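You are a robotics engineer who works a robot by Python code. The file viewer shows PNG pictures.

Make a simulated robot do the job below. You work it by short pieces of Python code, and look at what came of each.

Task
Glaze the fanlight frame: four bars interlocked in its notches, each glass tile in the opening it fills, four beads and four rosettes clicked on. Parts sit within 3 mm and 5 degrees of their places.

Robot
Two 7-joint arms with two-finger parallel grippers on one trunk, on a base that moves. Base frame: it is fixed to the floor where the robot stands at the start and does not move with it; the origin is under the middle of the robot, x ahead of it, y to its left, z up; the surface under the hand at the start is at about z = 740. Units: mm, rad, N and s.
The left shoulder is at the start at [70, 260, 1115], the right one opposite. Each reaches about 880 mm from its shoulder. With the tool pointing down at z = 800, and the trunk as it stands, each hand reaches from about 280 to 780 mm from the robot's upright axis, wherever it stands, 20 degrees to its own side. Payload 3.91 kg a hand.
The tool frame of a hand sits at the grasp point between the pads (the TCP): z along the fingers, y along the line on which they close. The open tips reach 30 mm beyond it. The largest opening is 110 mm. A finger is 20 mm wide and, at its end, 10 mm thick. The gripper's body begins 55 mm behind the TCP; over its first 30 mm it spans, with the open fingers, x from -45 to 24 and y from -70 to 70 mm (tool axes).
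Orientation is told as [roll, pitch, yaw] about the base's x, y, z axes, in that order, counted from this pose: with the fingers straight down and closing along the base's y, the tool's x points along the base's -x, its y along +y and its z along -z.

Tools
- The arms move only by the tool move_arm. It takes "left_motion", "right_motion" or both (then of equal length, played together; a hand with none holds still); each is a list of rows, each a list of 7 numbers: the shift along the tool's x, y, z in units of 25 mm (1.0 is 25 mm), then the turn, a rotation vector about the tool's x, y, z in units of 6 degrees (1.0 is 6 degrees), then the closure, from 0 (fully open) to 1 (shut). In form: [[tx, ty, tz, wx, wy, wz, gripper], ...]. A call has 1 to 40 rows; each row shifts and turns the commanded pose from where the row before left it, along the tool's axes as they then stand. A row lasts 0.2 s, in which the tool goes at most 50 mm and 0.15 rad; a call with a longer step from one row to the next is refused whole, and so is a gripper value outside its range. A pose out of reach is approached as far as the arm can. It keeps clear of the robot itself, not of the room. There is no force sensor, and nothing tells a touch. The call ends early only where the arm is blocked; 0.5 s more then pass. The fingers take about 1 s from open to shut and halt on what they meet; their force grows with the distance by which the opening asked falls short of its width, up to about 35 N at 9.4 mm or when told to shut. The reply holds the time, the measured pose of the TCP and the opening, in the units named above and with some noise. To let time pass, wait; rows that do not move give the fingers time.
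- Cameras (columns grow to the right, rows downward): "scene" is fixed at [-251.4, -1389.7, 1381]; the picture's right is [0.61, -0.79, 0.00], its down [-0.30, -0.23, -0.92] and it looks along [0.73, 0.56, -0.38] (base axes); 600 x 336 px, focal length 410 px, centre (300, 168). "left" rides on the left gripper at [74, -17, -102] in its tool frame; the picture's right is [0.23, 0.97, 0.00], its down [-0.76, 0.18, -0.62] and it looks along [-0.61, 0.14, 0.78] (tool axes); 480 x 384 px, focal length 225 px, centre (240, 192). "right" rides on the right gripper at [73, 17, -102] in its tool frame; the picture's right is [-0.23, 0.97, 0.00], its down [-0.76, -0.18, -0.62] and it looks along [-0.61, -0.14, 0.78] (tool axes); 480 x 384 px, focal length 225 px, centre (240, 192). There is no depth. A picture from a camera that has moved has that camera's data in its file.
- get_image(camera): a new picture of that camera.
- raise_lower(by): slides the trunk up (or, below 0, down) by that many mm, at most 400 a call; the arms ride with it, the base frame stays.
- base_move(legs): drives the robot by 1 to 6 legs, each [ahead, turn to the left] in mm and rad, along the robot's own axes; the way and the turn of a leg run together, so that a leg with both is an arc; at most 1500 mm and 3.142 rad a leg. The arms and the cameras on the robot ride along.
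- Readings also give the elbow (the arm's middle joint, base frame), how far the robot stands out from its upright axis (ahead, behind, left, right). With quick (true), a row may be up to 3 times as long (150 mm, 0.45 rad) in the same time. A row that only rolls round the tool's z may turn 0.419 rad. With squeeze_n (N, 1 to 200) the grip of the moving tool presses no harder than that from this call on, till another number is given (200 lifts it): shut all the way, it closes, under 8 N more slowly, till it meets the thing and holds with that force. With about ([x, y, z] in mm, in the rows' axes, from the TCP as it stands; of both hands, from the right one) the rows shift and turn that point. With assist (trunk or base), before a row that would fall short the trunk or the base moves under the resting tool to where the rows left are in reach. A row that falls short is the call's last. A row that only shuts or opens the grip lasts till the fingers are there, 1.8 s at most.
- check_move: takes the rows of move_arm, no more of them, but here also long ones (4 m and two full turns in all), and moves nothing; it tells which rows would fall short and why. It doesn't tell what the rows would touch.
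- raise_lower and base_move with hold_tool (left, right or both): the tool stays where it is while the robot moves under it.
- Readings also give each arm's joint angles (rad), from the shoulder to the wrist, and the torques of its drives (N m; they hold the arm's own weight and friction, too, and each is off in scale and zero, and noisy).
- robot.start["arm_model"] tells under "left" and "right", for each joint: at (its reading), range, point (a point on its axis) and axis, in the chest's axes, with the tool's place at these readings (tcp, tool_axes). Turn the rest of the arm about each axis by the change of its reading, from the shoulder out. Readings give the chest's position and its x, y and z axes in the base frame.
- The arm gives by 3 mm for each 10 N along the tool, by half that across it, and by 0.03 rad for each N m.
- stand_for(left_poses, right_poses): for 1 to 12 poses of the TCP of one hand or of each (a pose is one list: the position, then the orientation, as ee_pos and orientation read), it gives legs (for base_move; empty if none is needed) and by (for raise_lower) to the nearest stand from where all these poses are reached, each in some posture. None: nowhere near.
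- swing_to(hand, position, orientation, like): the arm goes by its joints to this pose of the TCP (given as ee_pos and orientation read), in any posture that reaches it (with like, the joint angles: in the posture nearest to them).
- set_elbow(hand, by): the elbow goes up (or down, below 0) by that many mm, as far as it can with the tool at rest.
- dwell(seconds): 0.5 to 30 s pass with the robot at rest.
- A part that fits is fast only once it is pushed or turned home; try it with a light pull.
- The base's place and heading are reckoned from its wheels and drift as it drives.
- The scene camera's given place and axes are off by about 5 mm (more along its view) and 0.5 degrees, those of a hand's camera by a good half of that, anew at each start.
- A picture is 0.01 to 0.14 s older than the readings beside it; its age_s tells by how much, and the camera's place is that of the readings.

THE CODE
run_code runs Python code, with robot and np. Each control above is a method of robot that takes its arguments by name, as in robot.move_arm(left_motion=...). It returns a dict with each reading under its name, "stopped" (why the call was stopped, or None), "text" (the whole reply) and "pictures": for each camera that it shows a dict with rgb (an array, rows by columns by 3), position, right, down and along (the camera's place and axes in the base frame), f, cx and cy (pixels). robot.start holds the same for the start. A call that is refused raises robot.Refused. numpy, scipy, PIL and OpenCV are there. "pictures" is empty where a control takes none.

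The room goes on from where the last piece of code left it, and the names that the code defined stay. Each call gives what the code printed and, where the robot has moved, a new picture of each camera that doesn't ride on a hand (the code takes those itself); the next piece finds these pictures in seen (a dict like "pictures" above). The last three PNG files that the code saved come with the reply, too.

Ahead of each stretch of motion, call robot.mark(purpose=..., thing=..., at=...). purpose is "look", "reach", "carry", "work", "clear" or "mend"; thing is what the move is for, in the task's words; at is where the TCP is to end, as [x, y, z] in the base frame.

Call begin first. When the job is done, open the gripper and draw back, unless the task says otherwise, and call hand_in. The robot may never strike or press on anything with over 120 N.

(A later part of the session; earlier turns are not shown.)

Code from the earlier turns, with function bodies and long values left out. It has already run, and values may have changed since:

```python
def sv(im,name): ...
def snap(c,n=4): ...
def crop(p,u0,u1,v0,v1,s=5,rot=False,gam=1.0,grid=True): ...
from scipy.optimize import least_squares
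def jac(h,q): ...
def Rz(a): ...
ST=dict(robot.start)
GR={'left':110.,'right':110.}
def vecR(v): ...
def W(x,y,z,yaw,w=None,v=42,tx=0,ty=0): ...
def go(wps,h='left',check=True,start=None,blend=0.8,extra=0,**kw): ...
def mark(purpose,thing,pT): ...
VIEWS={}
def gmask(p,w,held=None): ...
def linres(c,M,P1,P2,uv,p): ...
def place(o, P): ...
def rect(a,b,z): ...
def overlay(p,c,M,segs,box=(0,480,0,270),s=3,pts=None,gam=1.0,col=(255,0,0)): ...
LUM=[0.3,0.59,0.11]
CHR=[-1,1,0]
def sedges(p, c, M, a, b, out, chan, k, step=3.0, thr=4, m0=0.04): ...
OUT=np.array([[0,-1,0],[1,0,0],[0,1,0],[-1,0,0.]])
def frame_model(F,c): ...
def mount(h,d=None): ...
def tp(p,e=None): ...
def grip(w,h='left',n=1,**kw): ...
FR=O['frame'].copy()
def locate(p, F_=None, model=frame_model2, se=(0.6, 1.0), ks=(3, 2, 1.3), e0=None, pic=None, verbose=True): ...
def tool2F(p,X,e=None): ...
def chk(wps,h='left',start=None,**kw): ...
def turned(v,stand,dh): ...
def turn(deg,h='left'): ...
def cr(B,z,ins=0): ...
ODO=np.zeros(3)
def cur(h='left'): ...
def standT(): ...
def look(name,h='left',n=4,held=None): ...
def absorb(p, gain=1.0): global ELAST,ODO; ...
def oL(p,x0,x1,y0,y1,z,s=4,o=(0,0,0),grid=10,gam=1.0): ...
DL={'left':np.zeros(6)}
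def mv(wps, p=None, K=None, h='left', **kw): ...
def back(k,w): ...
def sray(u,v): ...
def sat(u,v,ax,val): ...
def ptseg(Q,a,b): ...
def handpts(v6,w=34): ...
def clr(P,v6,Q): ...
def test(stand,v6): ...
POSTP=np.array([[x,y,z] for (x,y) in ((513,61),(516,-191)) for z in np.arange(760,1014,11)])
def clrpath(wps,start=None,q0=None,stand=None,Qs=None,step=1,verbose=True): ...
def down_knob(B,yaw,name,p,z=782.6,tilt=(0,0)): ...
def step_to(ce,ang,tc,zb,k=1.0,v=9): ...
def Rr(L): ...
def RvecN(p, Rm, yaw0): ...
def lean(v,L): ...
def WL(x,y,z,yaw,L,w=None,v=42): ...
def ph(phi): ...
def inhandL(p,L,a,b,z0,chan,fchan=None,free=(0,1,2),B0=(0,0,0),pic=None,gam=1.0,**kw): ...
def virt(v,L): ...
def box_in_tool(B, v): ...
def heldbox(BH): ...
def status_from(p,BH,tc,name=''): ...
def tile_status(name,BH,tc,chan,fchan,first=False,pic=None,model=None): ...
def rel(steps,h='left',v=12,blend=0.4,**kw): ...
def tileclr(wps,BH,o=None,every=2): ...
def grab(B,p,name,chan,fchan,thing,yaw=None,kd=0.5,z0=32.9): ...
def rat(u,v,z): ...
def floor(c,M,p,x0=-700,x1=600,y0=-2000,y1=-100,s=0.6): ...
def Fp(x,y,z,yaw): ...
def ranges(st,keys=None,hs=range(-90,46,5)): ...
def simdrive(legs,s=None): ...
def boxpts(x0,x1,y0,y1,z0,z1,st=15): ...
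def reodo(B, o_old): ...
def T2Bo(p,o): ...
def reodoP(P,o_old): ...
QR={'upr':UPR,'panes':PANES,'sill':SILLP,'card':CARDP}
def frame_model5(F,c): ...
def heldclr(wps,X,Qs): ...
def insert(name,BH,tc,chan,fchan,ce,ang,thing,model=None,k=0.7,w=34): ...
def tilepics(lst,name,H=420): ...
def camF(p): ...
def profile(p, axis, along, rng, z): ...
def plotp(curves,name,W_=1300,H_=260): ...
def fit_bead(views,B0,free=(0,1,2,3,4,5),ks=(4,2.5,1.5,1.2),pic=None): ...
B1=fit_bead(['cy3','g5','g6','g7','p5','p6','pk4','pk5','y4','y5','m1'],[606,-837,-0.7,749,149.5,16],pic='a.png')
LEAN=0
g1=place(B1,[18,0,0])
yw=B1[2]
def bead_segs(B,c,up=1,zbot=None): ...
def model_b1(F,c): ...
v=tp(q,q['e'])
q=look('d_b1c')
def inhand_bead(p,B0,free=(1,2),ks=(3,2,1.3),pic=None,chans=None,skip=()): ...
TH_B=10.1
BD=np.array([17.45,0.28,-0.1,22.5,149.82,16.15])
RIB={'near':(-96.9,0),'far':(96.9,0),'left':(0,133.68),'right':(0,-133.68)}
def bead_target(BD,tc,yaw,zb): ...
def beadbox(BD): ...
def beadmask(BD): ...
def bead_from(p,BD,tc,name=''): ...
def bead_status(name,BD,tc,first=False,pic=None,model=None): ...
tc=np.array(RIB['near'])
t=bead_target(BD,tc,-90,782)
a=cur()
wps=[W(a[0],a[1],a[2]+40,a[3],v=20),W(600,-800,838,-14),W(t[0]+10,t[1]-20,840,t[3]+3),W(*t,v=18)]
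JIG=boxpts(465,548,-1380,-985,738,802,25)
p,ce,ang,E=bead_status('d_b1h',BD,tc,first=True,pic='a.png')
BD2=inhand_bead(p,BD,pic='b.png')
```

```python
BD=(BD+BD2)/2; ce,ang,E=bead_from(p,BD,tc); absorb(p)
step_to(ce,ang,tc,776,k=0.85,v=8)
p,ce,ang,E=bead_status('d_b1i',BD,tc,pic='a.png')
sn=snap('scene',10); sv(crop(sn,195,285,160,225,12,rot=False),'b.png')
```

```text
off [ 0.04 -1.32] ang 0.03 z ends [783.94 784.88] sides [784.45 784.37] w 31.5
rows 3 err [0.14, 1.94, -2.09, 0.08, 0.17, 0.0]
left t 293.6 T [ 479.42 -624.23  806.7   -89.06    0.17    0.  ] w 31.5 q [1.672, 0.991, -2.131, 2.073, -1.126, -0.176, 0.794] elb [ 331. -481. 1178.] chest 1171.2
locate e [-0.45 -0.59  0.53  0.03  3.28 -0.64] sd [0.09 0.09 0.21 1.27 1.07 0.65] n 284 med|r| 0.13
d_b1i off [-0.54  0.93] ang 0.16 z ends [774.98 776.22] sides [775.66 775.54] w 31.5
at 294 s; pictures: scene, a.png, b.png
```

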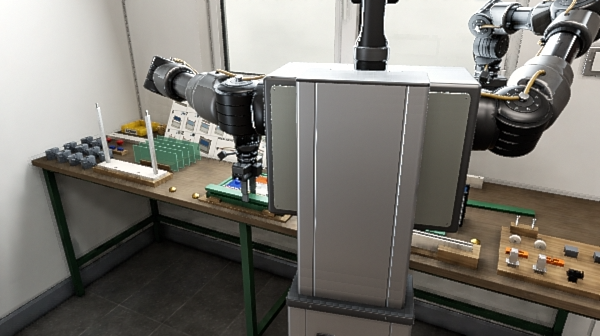

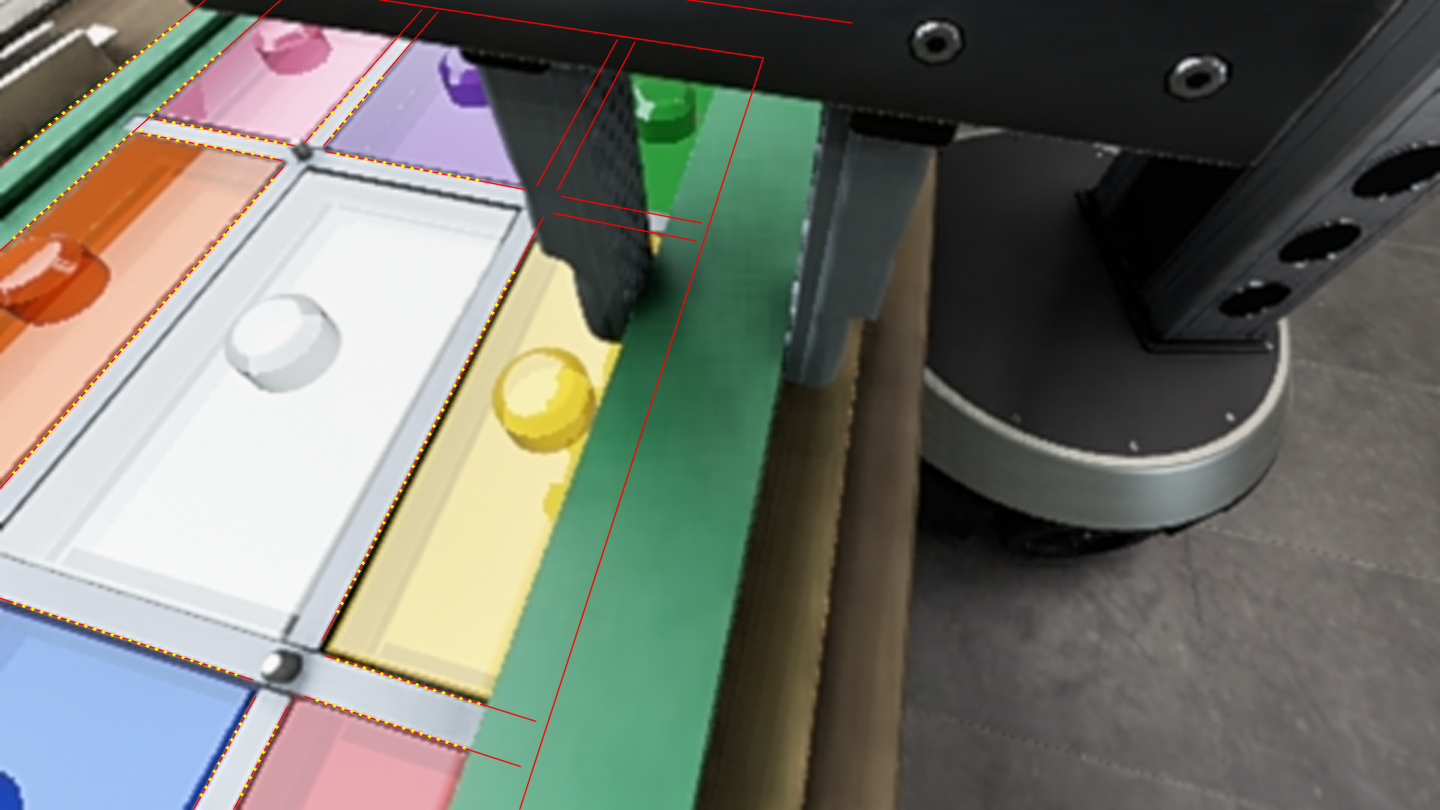

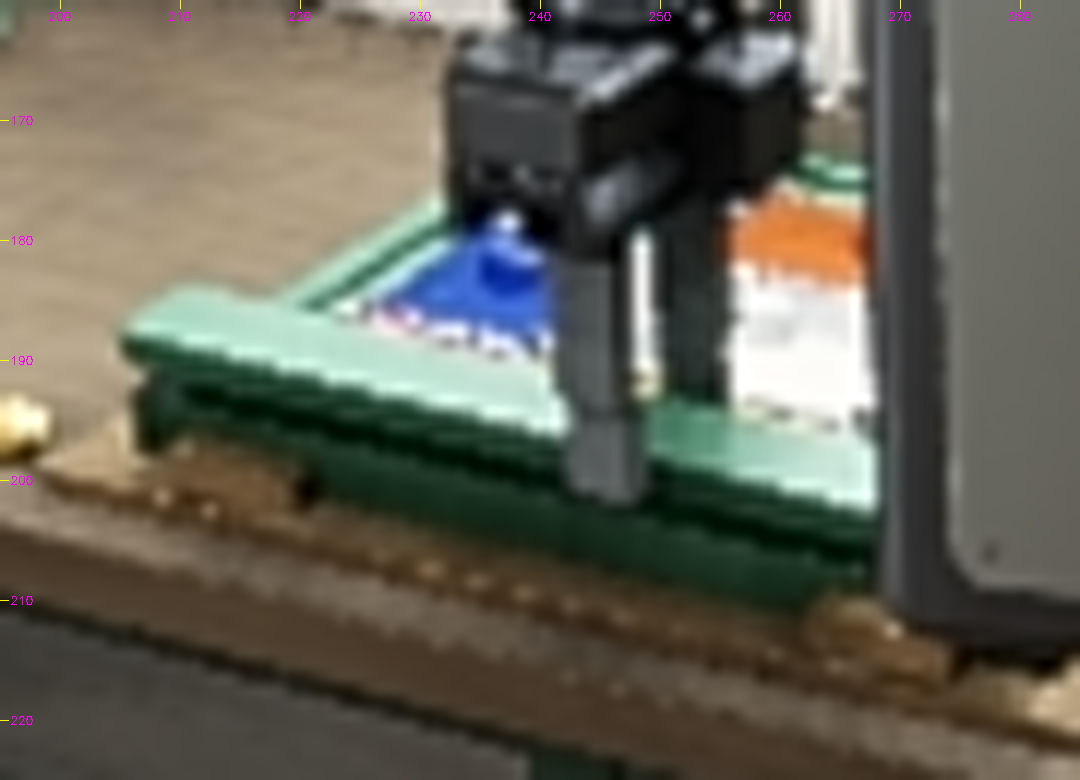

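```python
import inspect
print(BD,FR,DL,GR,LEAN,ODO,cur())
p=look('d_b1j',held=beadmask(BD))
from PIL import Image
Image.fromarray(np.clip(p['rgb'],0,255).astype(np.uint8)).resize((960,768),Image.BICUBIC).save('now.png')
```

```text
[ 17.45   0.16  -0.01  22.5  149.82  16.15] [ 576.1  -607.35    0.78  766.7   112.94  149.73   86.85  123.67  -49.47   60.4   -40.     31.77    3.26    5.34] {'left': array([ 0.51,  0.69, -1.82, -0.08, -0.12, -0.  ])} {'left': np.float64(0.0), 'right': 110.0} 0 [-0.04 32.74 -5.47] [ 479.42 -624.23  806.7   -89.06    0.17    0.  ]
at 294 s; pictures: now.png
```

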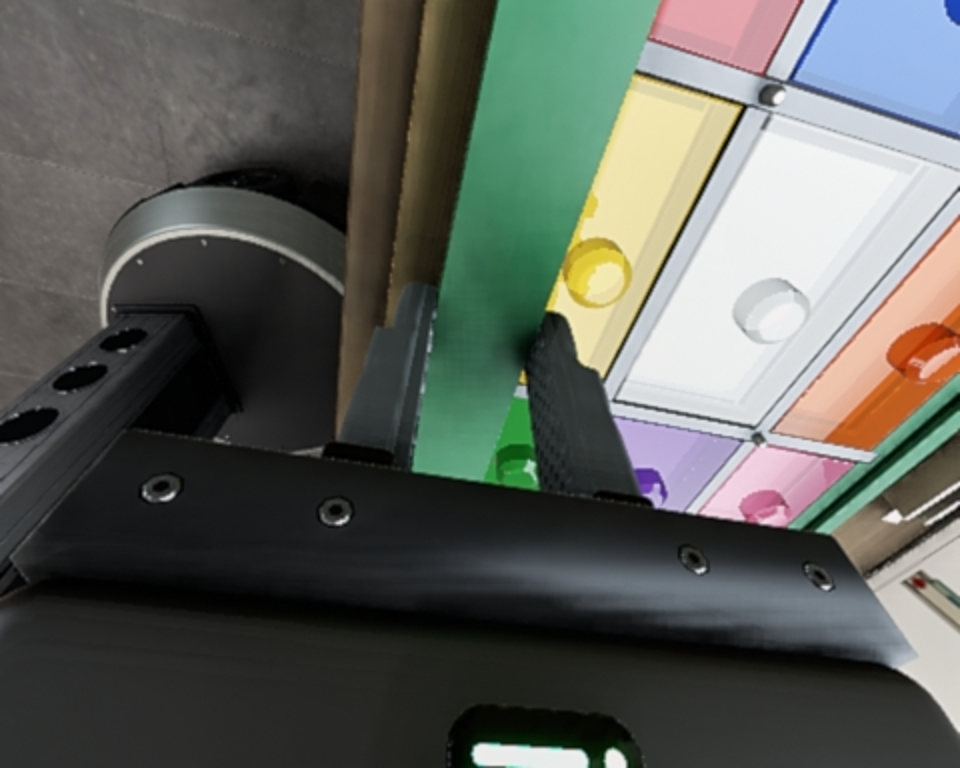

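```python
tc=np.array(RIB['near'])
p,ce,ang,E=bead_status('d_b1j',BD,tc)
print(ST['left_joint torques'] if 'left_joint torques' in ST else [k for k in ST])
step_to(ce,ang,tc,769.0,k=0.8)
p,ce,ang,E=bead_status('d_b1k',BD,tc,pic='k.png')
```

```text
locate e [-0.45 -0.59  0.53 -0.01  3.3  -0.65] sd [0.09 0.09 0.21 1.27 1.07 0.65] n 284 med|r| 0.13
d_b1j off [-0.54  0.93] ang 0.16 z ends [774.99 776.21] sides [775.66 775.54] w 31.5
[17.89, -0.54, 6.96, 1.68, -0.16, 0.04, -0.03]
rows 3 err [-0.64, -0.55, 1.1, -0.05, 0.28, 0.12]
left t 294.4 T [ 479.23 -625.52  801.2   -89.23    0.28    0.12] w 31.5 q [1.655, 0.983, -2.131, 2.063, -1.115, -0.183, 0.787] elb [ 332. -482. 1173.] chest 1171.2
locate e [-0.28 -0.63  0.01  0.09  2.83 -0.33] sd [0.09 0.08 0.2  1.28 1.04 0.65] n 277 med|r| 0.12
d_b1k off [-0.14 -0.4 ] ang -0.04 z ends [768.55 770.15] sides [769.43 769.27] w 31.5
at 294 s; pictures: scene, k.png
```

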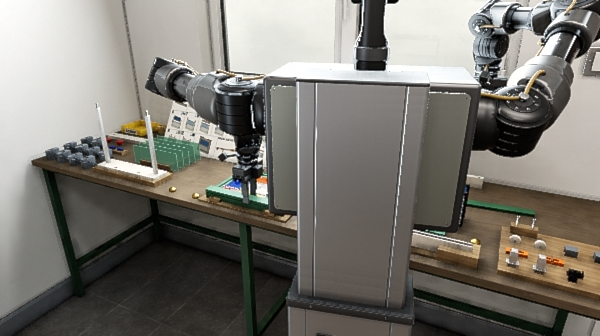

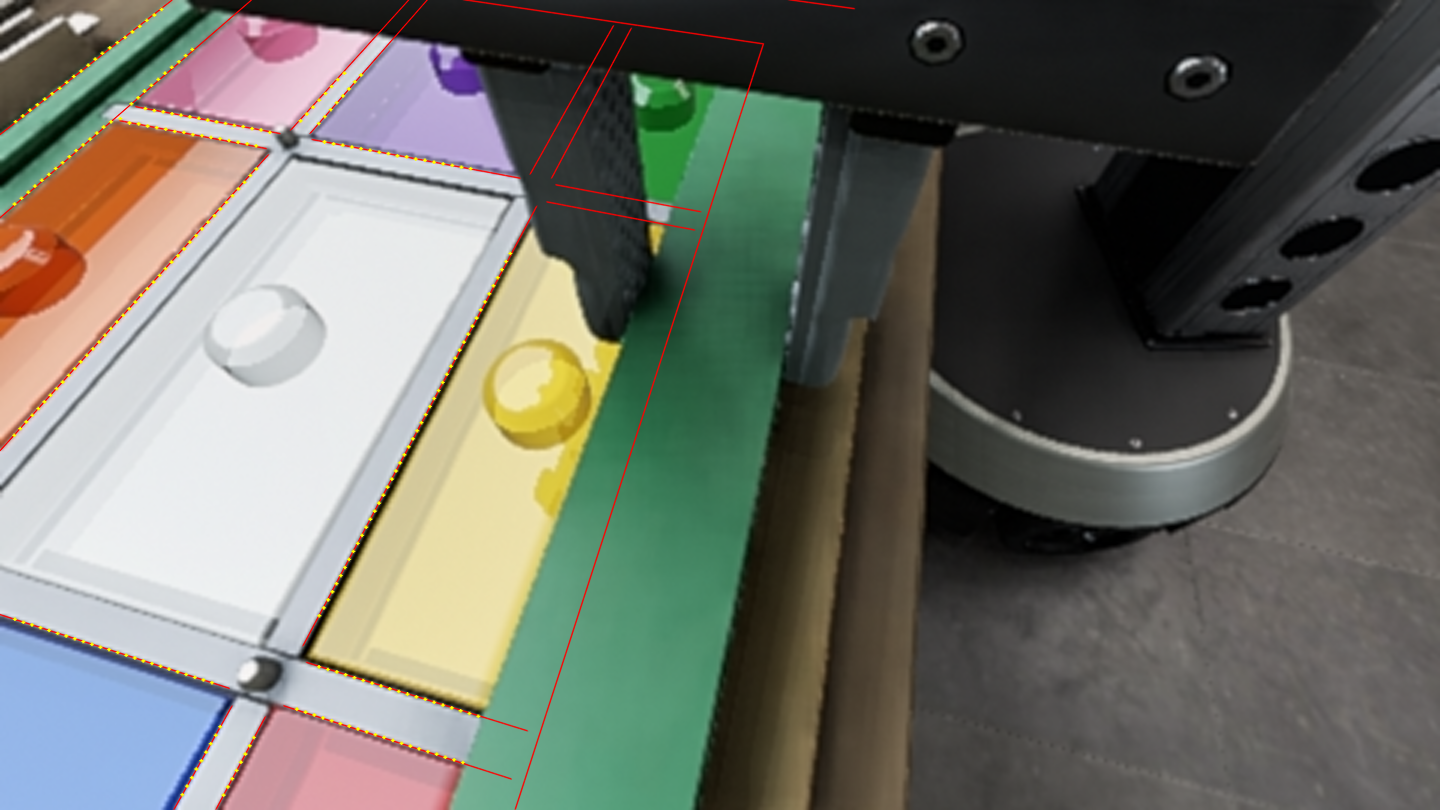

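```python
print([k for k in ST if 'left' in k]); tq=[k for k in ST if 'left' in k and 'torq' in k][0]; print(ST[tq])
mark('work','long bead (near): press home',np.r_[cur()[:2],798.5])
rel([(0.1,0.2,-3.5),(0.1,0.2,-7.0)],v=4,extra=2); print(ST[tq])
p,ce,ang,E=bead_status('d_b1l',BD,tc,pic='k.png')
```

```text
['left_ee_pos', 'left_orientation', 'left_width', 'left_joint angles', 'left_joint torques', 'left_elbow', 'trunk travel left (down, up)', "left joints allow a turn about the tool's z of"]
[19.15, -0.41, 7.71, 1.93, 0.29, 0.02, -0.21]
rows 5 err [-0.75, -0.36, 3.6, -0.11, 0.17, 0.0]
left t 295.4 T [ 478.57 -625.67  797.8   -89.35    0.17    0.  ] w 31.5 q [1.648, 0.984, -2.129, 2.054, -1.11, -0.185, 0.775] elb [ 333. -481. 1170.] chest 1171.0
[15.54, -1.12, 5.86, 0.55, 1.16, -0.48, -0.26]
locate e [-0.78 -0.4   1.15 -0.04  2.87 -0.01] sd [0.1  0.08 0.2  1.29 1.03 0.65] n 271 med|r| 0.13
d_b1l off [-0.58 -0.03] ang -0.10 z ends [767.27 768.14] sides [767.74 767.66] w 31.5
at 295 s; pictures: scene, k.png
```

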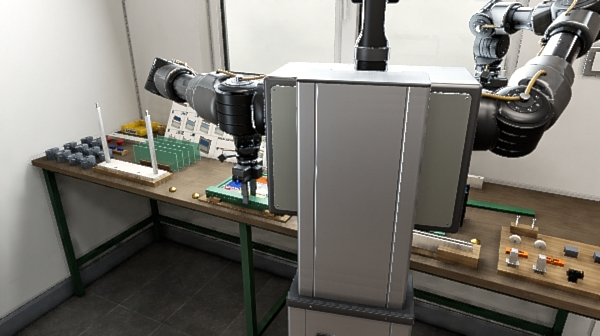

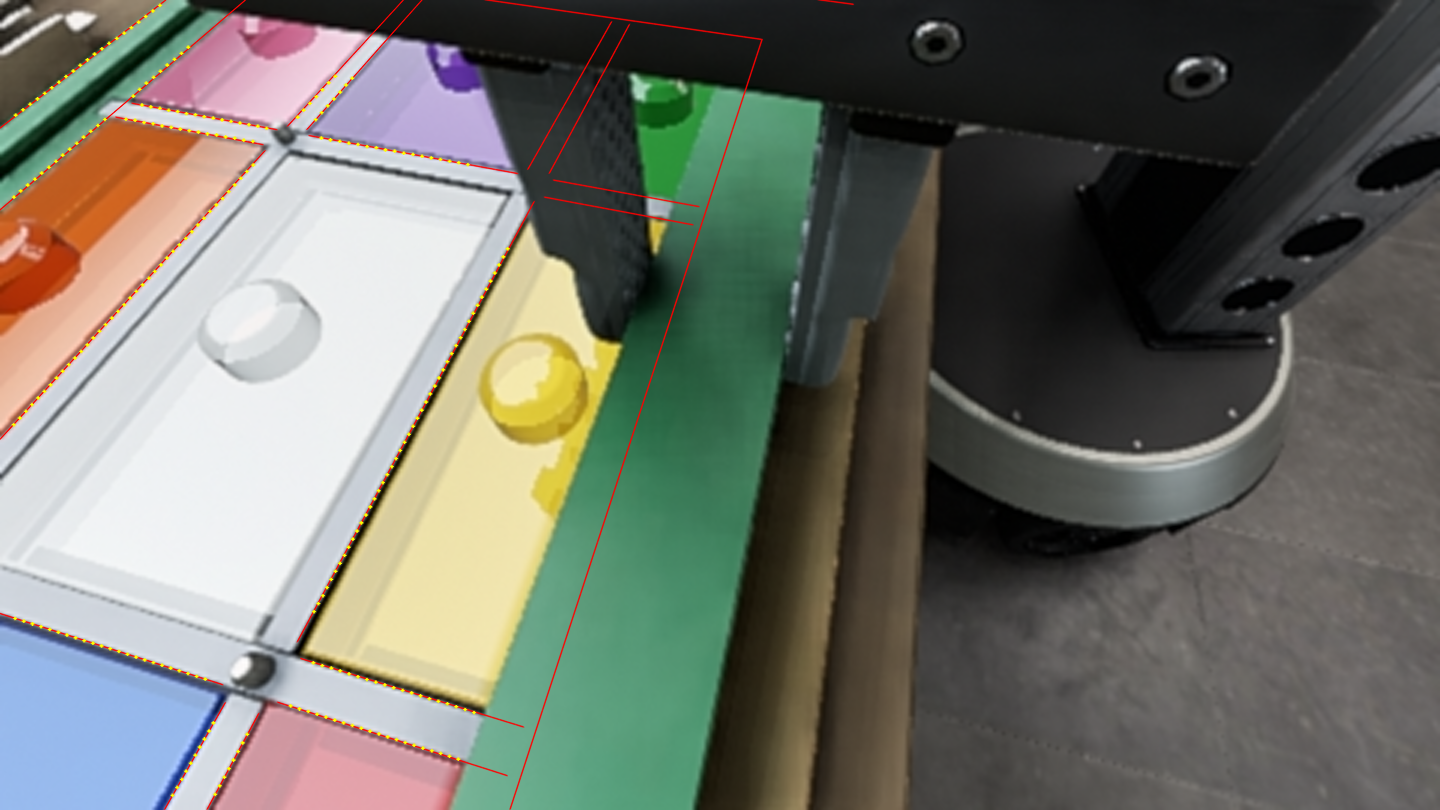

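```python
def force(t0,t1=None,h='left'):
    t1=ST[h+'_joint torques'] if t1 is None else t1
    p,Rm,J=jac(h,np.array(ST[h+'_joint angles'])); J=J.copy(); J[:3]/=1000
    d=np.array(t1)-np.array(t0); sg=np.array([1,1,1,.8,.4,.4,.4])
    A=J.T/sg[:,None]; Aw=np.vstack([A,np.diag([1/10,1/10,1/50,1/.5,1/.5,1/.5])])
    w=np.linalg.lstsq(Aw,np.r_[d/sg,np.zeros(6)],rcond=None)[0]
    return w
print(force([17.89, -0.54, 6.96, 1.68, -0.16, 0.04, -0.03]),force([19.15, -0.41, 7.71, 1.93, 0.29, 0.02, -0.21]))
p,Rm,J=jac('left',np.array(ST['left_joint angles'])); print(J[2]/1000)
```

```text
[  4.43  -1.64 -12.64  -0.17  -0.09  -0.08] [  3.96  -1.09 -15.19  -0.03  -0.01  -0.02]
[ 0.34 -0.01  0.21  0.03 -0.   -0.   -0.  ]
at 295 s; pictures: none, as the robot has not moved
```

```python
T0=np.array([18.5,-0.5,7.3,1.8,0.05,0.03,-0.1])
rel([(0.2,0,-2.5),(0.3,0,-5.0)],v=4,extra=1); print(force(T0))
p,ce,ang,E=bead_status('d_b1m',BD,tc,pic='k.png')
```

```text
rows 3 err [-0.3, -0.0, 5.0, 0.0, 0.29, 0.0]
left t 296.1 T [ 478.57 -625.67  797.8   -89.35    0.29    0.  ] w 31.5 q [1.644, 0.983, -2.128, 2.049, -1.11, -0.185, 0.771] elb [ 333. -481. 1170.] chest 1170.8
[  4.    -4.11 -28.41   0.06  -0.17  -0.01]
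locate e [-0.82 -0.44  1.14 -0.18  2.94 -0.23] sd [0.1  0.08 0.2  1.29 1.03 0.65] n 271 med|r| 0.12
d_b1m off [-0.57 -0.04] ang -0.14 z ends [766.99 768.4 ] sides [767.74 767.65] w 31.5
at 296 s; pictures: scene, k.png
```

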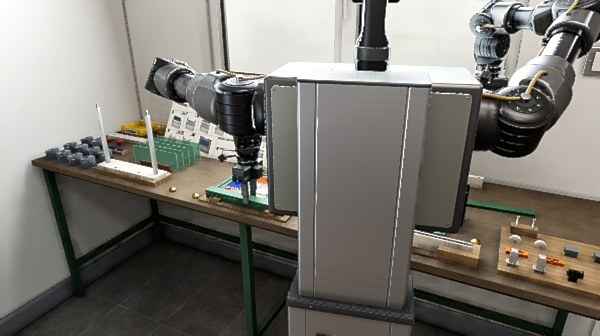

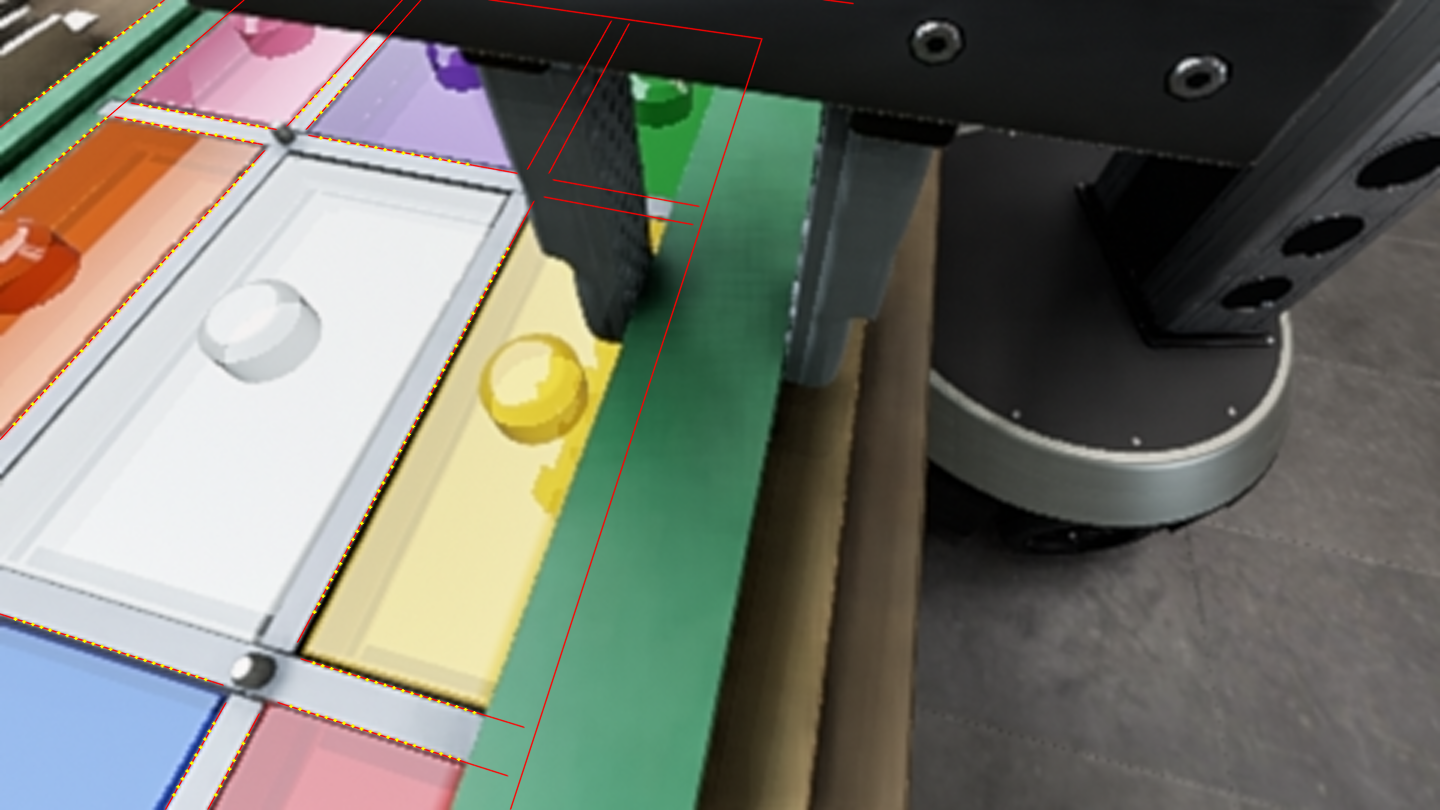

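```python
mark('work','long bead (near): light pull to check the click',np.r_[cur()[:2],799])
rel([(0,0,6),(0,0,11.0)],v=6,extra=2); print(force(T0))
p,ce,ang,E=bead_status('d_b1n',BD,tc,pic='k.png')
```

```text
rows 5 err [0.0, 0.0, -11.0, -0.06, 0.23, 0.06]
left t 297.4 T [ 478.57 -625.67  797.8   -89.41    0.23    0.06] w 31.5 q [1.648, 0.986, -2.126, 2.059, -1.115, -0.187, 0.778] elb [ 333. -481. 1170.] chest 1171.3
[ 1.55  3.71  0.07  0.04 -0.13 -0.02]
locate e [-0.77 -0.45  1.13 -0.13  2.65 -0.11] sd [0.1  0.08 0.2  1.29 1.03 0.65] n 271 med|r| 0.12
d_b1n off [-0.56 -0.03] ang -0.17 z ends [767.12 768.28] sides [767.75 767.65] w 31.5
at 297 s; pictures: scene, k.png
```

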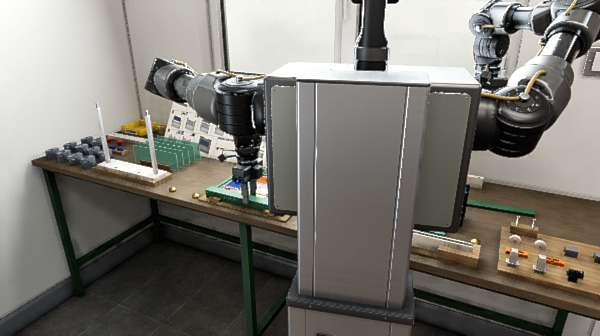

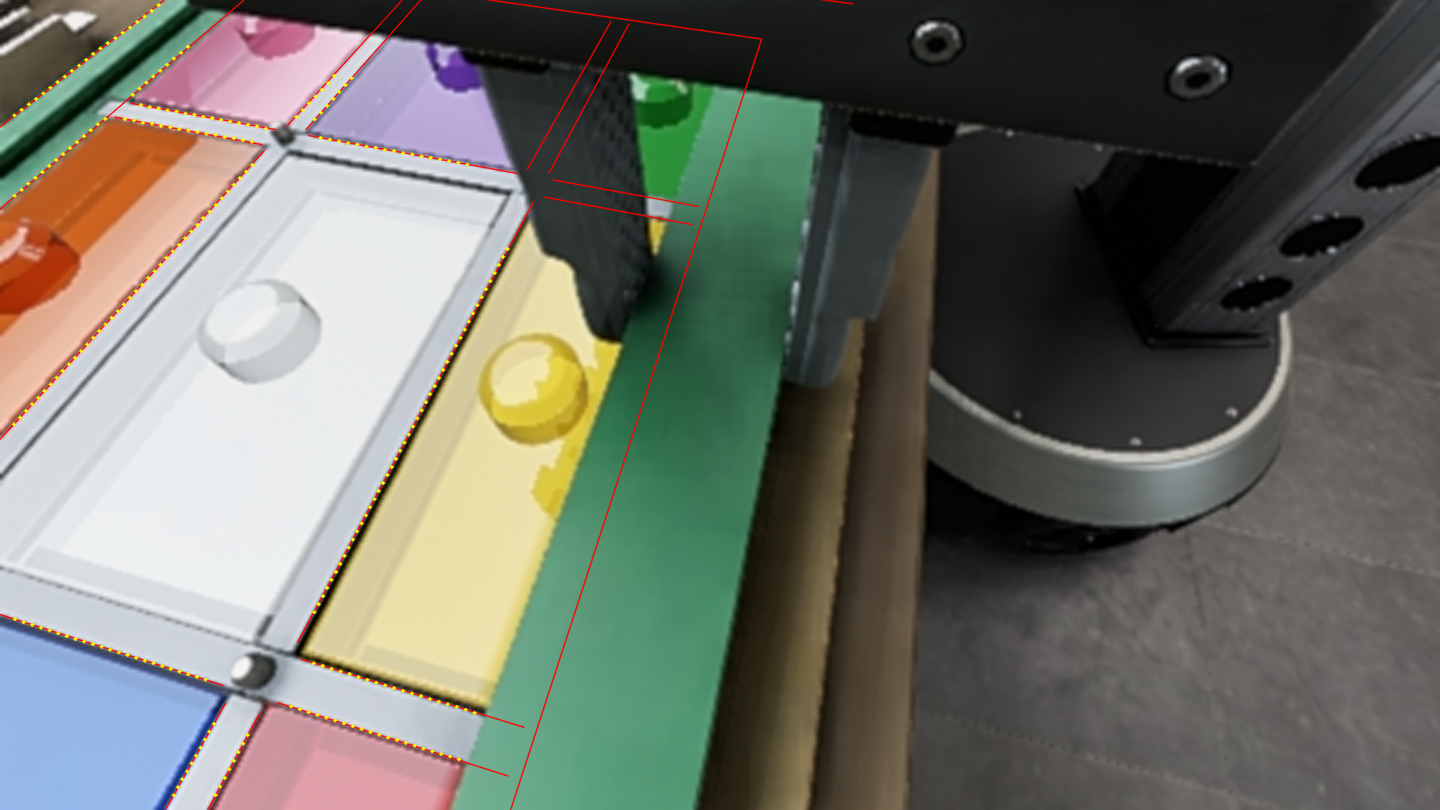

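```python
rel([(0,0,2.7)],v=4,extra=1); print(force(T0))
p,ce,ang,E=bead_status('d_b1o',BD,tc,pic='k.png')
```

```text
rows 3 err [0.05, 0.19, -2.7, 0.0, 0.23, 0.06]
left t 298.1 T [ 478.62 -625.48  797.8   -89.41    0.23    0.06] w 31.5 q [1.648, 0.986, -2.124, 2.063, -1.117, -0.188, 0.78] elb [ 333. -479. 1173.] chest 1171.0
[ 1.72  1.84  4.52  0.06  0.07 -0.02]
locate e [-0.29 -1.03  0.91 -0.57  1.62  1.04] sd [0.1  0.08 0.2  1.29 1.02 0.65] n 271 med|r| 0.12
d_b1o off [-0.6  -0.04] ang -0.17 z ends [767.2  768.39] sides [767.85 767.74] w 31.5
at 298 s; pictures: scene, k.png
```

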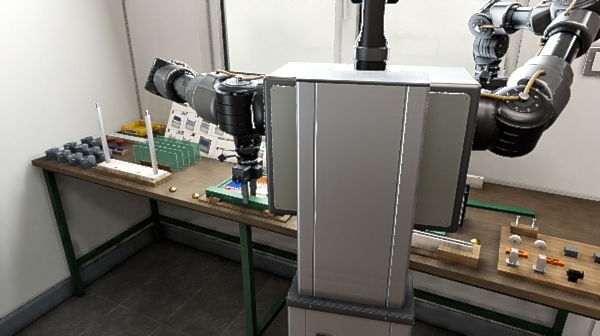

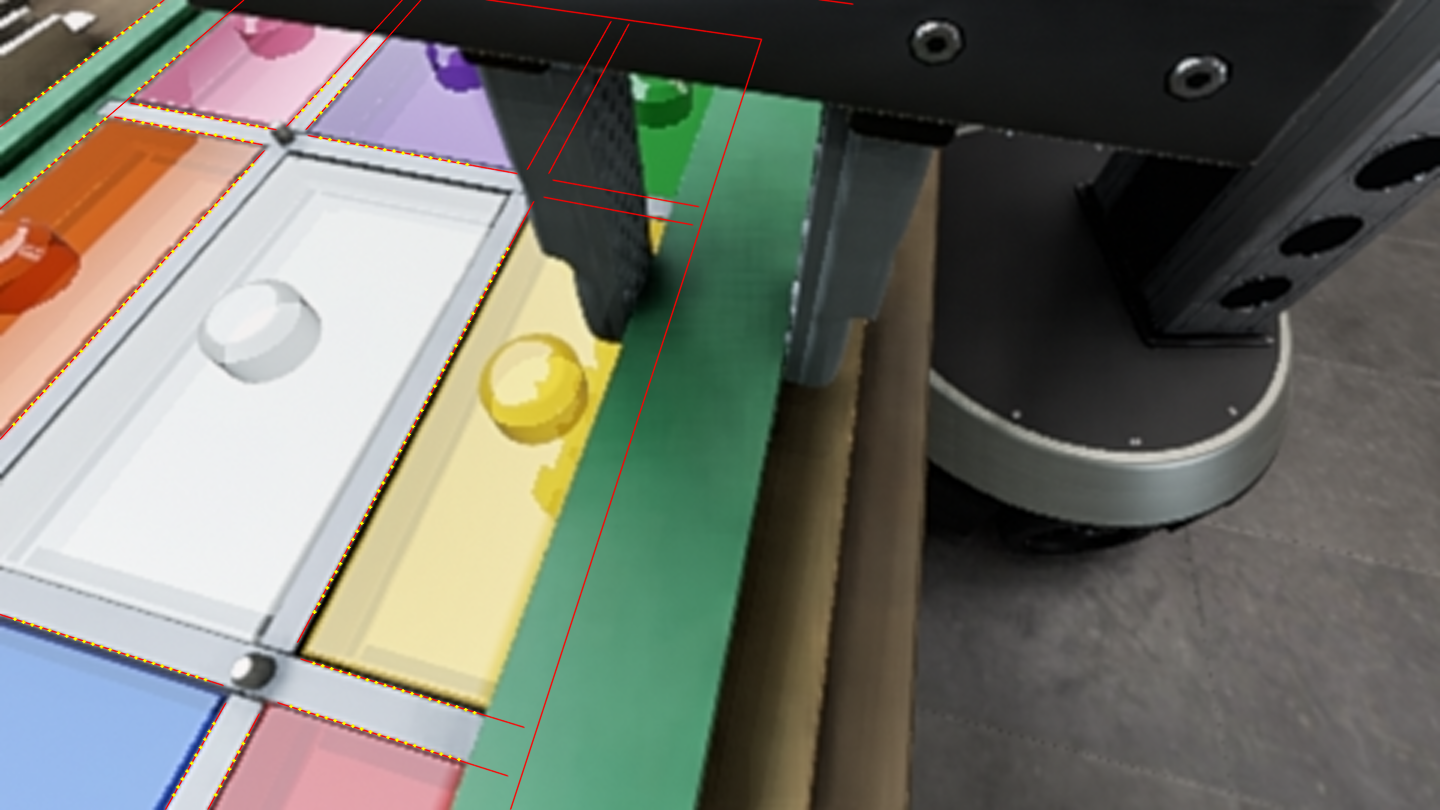

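```python
rel([(0,0,1.6)],v=4,extra=1); print(force(T0))
p,ce,ang,E=bead_status('d_b1p',BD,tc,pic='k.png')
```

```text
rows 3 err [0.0, 0.0, -1.5, 0.0, 0.23, 0.17]
left t 298.7 T [ 478.62 -625.48  797.9   -89.41    0.23    0.17] w 31.5 q [1.648, 0.986, -2.124, 2.065, -1.117, -0.188, 0.78] elb [ 333. -479. 1173.] chest 1171.0
[ 1.09  3.03 11.45 -0.05 -0.05  0.02]
locate e [-0.24 -1.08  0.87 -0.75  0.91  1.26] sd [0.1  0.08 0.2  1.29 1.02 0.65] n 271 med|r| 0.11
d_b1p off [-0.62 -0.04] ang -0.16 z ends [767.28 768.41] sides [767.91 767.78] w 31.5
at 299 s; pictures: scene, k.png
```

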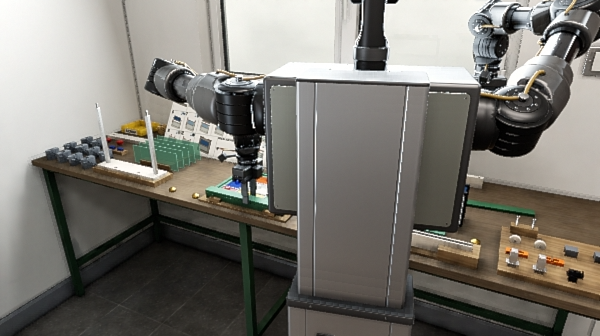

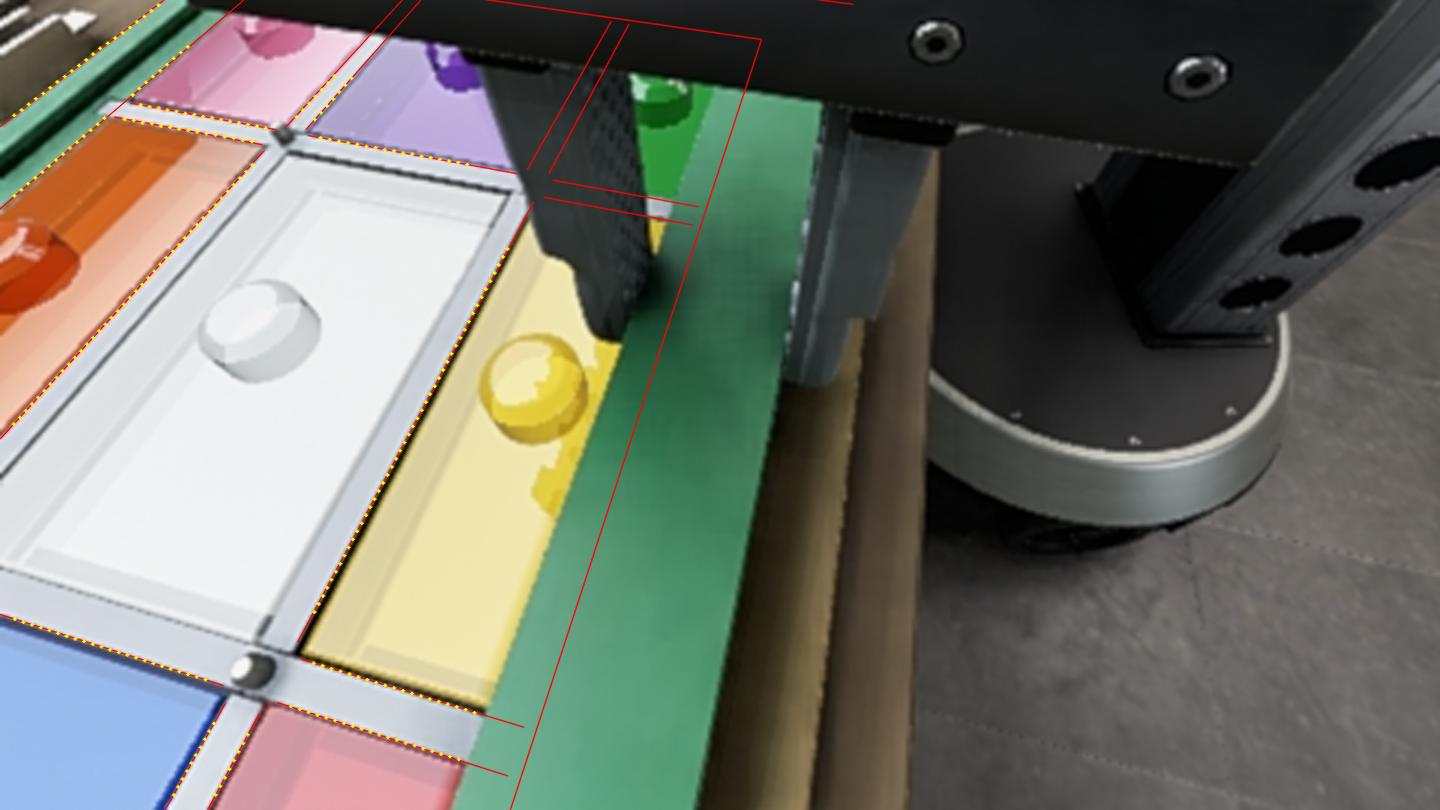

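```python
ims=[oL(VIEWS[k],560,960,-1500,-1000,748,s=1.5,grid=50) for k in ['m2','pk0','pk1','cy1']]
sv(np.hstack(ims[:2]),'a.png'); sv(np.hstack(ims[2:]),'b.png')
for k in ['m2','pk0','pk1','cy1','m3','cy3']: print(k,tp(VIEWS[k]),VIEWS[k].get('e'),VIEWS[k]['odo'])
sv(np.hstack([np.clip(VIEWS[k]['rgb'],0,255).astype(np.uint8)[::-1,::-1] for k in ['m2','pk0','cy1']]),'c.png')
```

```text
m2 [  736.41 -1315.9    980.4    -54.76    -0.17    -0.26] None [-0.02  5.1   2.8 ]
pk0 [  709.81 -1355.22   924.79  -101.29    14.66    -2.96] None [-0.04 28.62 -6.44]
pk1 [  716.16 -1336.75   812.63   -99.2     14.78    -2.37] None [-0.04 28.62 -6.44]
cy1 [  916.6  -1242.4    815.17   -12.14    -0.18    -0.11] None [-0.02  5.1   2.8 ]
m3 [ 736.04 -910.42  924.42  -56.86   12.47    8.12] None [-0.04 28.62 -6.44]
cy3 [ 574.62 -633.    929.12    2.17    0.15    0.01] [  8.59 -22.54  -0.77   0.9   -1.95 -25.98] [-0.02  5.1   2.8 ]
at 299 s; pictures: a.png, b.png, c.png
```

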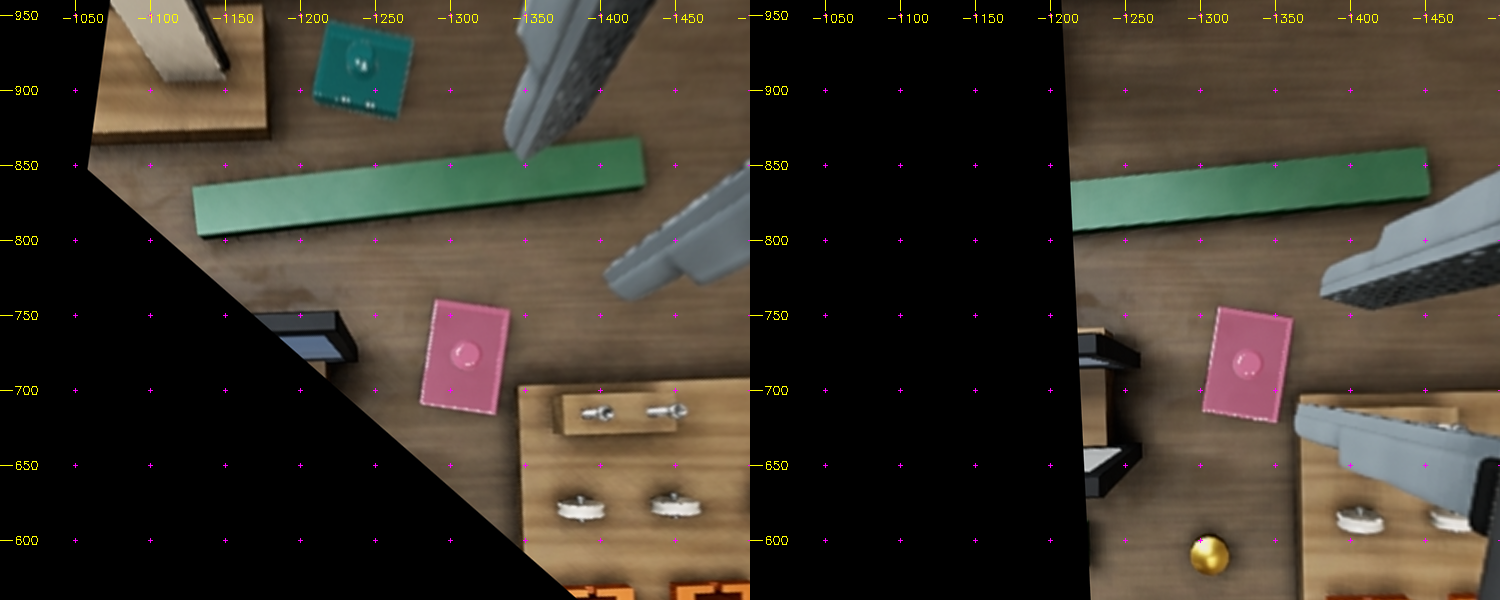

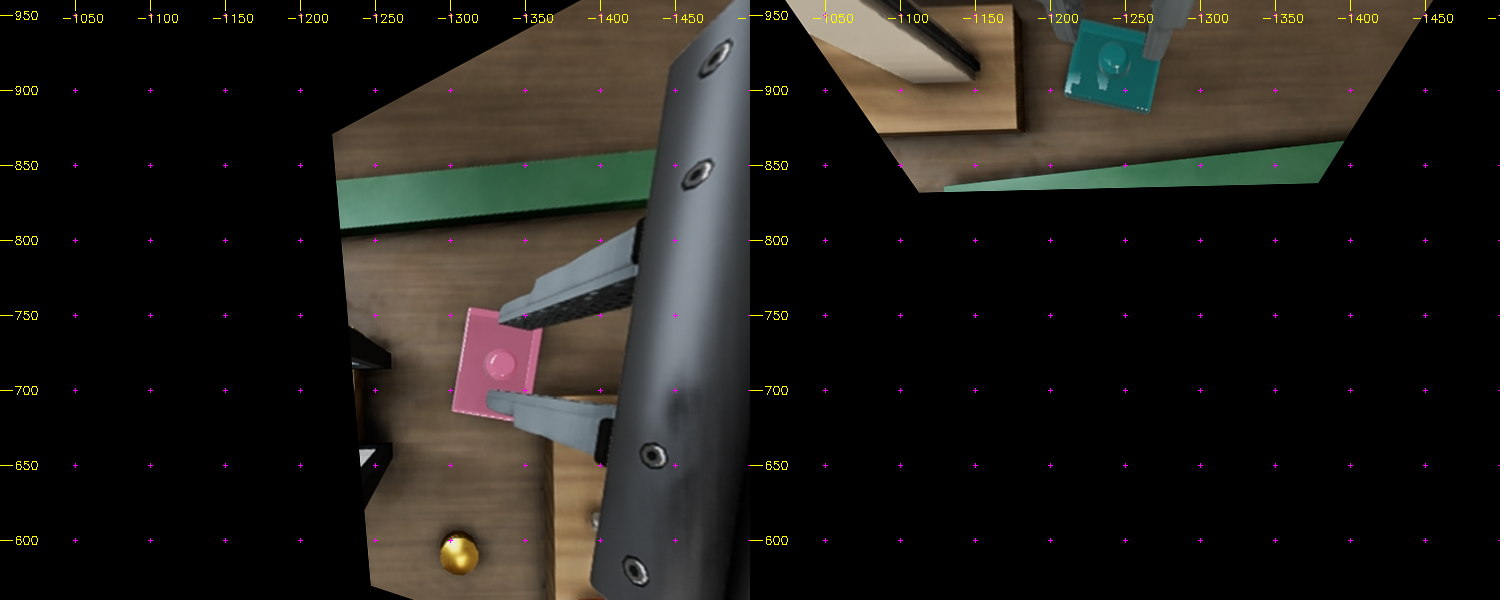

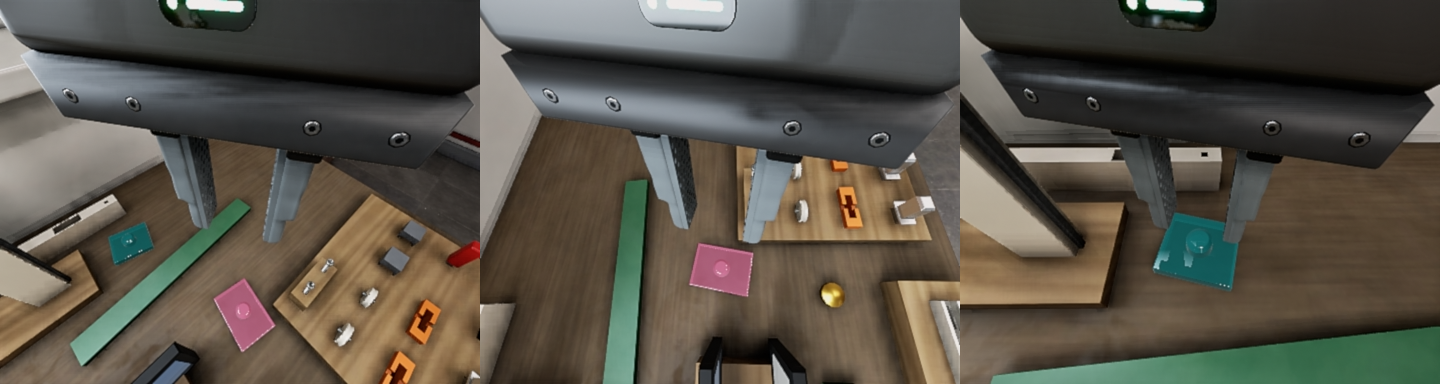

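```python
st=standT(); print(st)
for hd in (-34,-38,-42):
    ok,q,P=test((st[0],st[1],hd,st[3]),np.array([829,-1319,771,-84,0,0.])); print(hd,ok,q.round(2),P[3].round(),{k:clr(P,np.array([829,-1319,771,-84,0,0.]),Q).round().tolist() for k,Q in QR.items()})
c=cur()
wps=[W(c[0],c[1],c[2]+30,c[3],w=46,v=20),W(c[0]+30,c[1]-15,880,c[3]+5),W(615,-720,935,-58)]
o=clrpath(wps,Qs={**QR,'post':POSTP})
v,st2=turned(wps[-1]['v6'],st,-52.3); print(v)
w2=[W(815,-1310,900,-88),W(829,-1319,856,-84)]
o2=clrpath(w2,start=v,q0=o[-1][1],stand=(st[0],st[1],-38,st[3]),Qs=QR)
for dh in (-10,-20,-30,-40,-50):
    v,s2=turned(wps[-1]['v6'],st,dh); ok,q,P=test((st[0],st[1],np.rad2deg(s2[2]),st[3]),v); print(dh,v[:4].round(),{k:int(clr(P,v,Q).min()) for k,Q in QR.items()})
print(ST['right_ee_pos'],ST['stands out'])
```

```text
(np.float64(177.1268356109457), np.float64(-1097.4510448001972), np.float64(0.24855069182101802), 1171.0)
-34 True [ 1.49  0.04 -2.21  0.69 -1.06  0.42  1.49] [  687. -1140.  1122.] {'upr': [185.0, 120.0, 92.0, 100.0, 64.0], 'panes': [203.0, 152.0, 107.0, 74.0, 48.0], 'sill': [284.0, 168.0, 131.0, 139.0, 157.0], 'card': [354.0, 371.0, 445.0, 448.0, 385.0]}
-38 True [ 1.49  0.2  -2.06  0.85 -1.12  0.26  1.5 ] [  717. -1126.  1125.] {'upr': [165.0, 109.0, 92.0, 100.0, 64.0], 'panes': [205.0, 159.0, 107.0, 74.0, 48.0], 'sill': [257.0, 158.0, 131.0, 139.0, 157.0], 'card': [328.0, 345.0, 445.0, 448.0, 385.0]}
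-42 True [ 1.49  0.34 -2.02  1.   -1.13  0.19  1.56] [  741. -1119.  1130.] {'upr': [152.0, 102.0, 92.0, 100.0, 64.0], 'panes': [210.0, 162.0, 107.0, 74.0, 48.0], 'sill': [238.0, 153.0, 131.0, 139.0, 157.0], 'card': [310.0, 327.0, 445.0, 448.0, 385.0]}
bad [] maxq2 1.01 margin [0.99, 0.95, 0.42, 0.41, 0.25, 1.78, 1.44] wall 861
   {'upr': [647, 438, 402, 386, 376], 'panes': [526, 406, 355, 302, 276], 'sill': [576, 413, 367, 354, 325], 'card': [512, 350, 297, 252, 217], 'post': [308, 324, 378, 394, 331]} end q [1.98, 0.55, -2.15, 1.86, -1.14, 0.23, 1.56] P [[443, -579, 1288], [600, -729, 1200], [615, -720, 1125]]
[  743.55 -1213.09   935.    -110.3      0.       0.  ]
bad [] maxq2 0.55 margin [0.99, 0.64, 0.4, 0.66, 0.33, 1.63, 1.35] wall 1376
   {'upr': [215, 164, 111, 90, 64], 'panes': [272, 232, 174, 103, 82], 'sill': [287, 197, 140, 139, 123], 'card': [313, 330, 400, 382, 320]} end q [1.69, 0.24, -2.15, 1.05, -1.13, 0.37, 1.63] P [[726, -1114, 1199], [801, -1320, 1118], [829, -1319, 1046]]
-10 [ 674. -802.  935.  -68.] {'upr': 267, 'panes': 206, 'sill': 268, 'card': 168}
-20 [ 718. -893.  935.  -78.] {'upr': 162, 'panes': 153, 'sill': 229, 'card': 149}
-30 [ 745. -990.  935.  -88.] {'upr': 88, 'panes': 126, 'sill': 208, 'card': 178}
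-40 [  755. -1090.   935.   -98.] {'upr': 75, 'panes': 125, 'sill': 197, 'card': 217}
-50 [  748. -1190.   935.  -108.] {'upr': 80, 'panes': 124, 'sill': 202, 'card': 298}
[1034.3, -1033.6, 1062.5] [625.0, 284.0, 641.0, 513.0]
at 299 s; pictures: none, as the robot has not moved
```

```python
c=cur()
mark('clear','long bead (near)',np.r_[c[0]+30,c[1]-15,880])
grip(44)
DL['left']=np.zeros(6)
wps=[W(c[0],c[1],c[2]+30,c[3],w=44,v=20),W(c[0]+30,c[1]-15,880,c[3]+5,w=48),W(615,-720,935,-58)]
r=mv(wps)
p=look('e_b1')
mark('reach','long bead (far)',np.r_[829,-1319,856])
turn(-52.3)
p2=look('d_b4')
sv(np.hstack([np.clip(q['rgb'],0,255).astype(np.uint8)[::-1,::-1] for q in [p,p2]]),'c.png')
sv(oL(p2,560,960,-1500,-1000,748,s=2,grid=50),'a.png')
```

```text
left t 299.5 T [ 480.29 -624.02  802.3   -89.41    0.23    0.17] w 43.7 q [1.653, 0.988, -2.121, 2.061, -1.122, -0.182, 0.778] elb [ 333. -478. 1176.] chest 1171.2
rows 9 err [1.09, 0.19, 2.2, 0.05, 0.11, -0.07]
left t 301.8 T [ 616.09 -719.81  937.2   -57.95    0.11   -0.07] w 47.6 q [1.909, 0.583, -2.023, 1.847, -1.246, 0.199, 1.543] elb [ 444. -573. 1268.] chest 1172.5
turned -50.36 stand [  180.6 -1101.2] -36.12
left t 304.6 T [  750.7  -1192.33   935.5   -108.26     0.04    -0.25] w 47.6 q [1.908, 0.583, -2.021, 1.845, -1.248, 0.199, 1.539] elb [ 752. -964. 1268.] chest 1171.6
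at 305 s; pictures: scene, c.png, a.png
```

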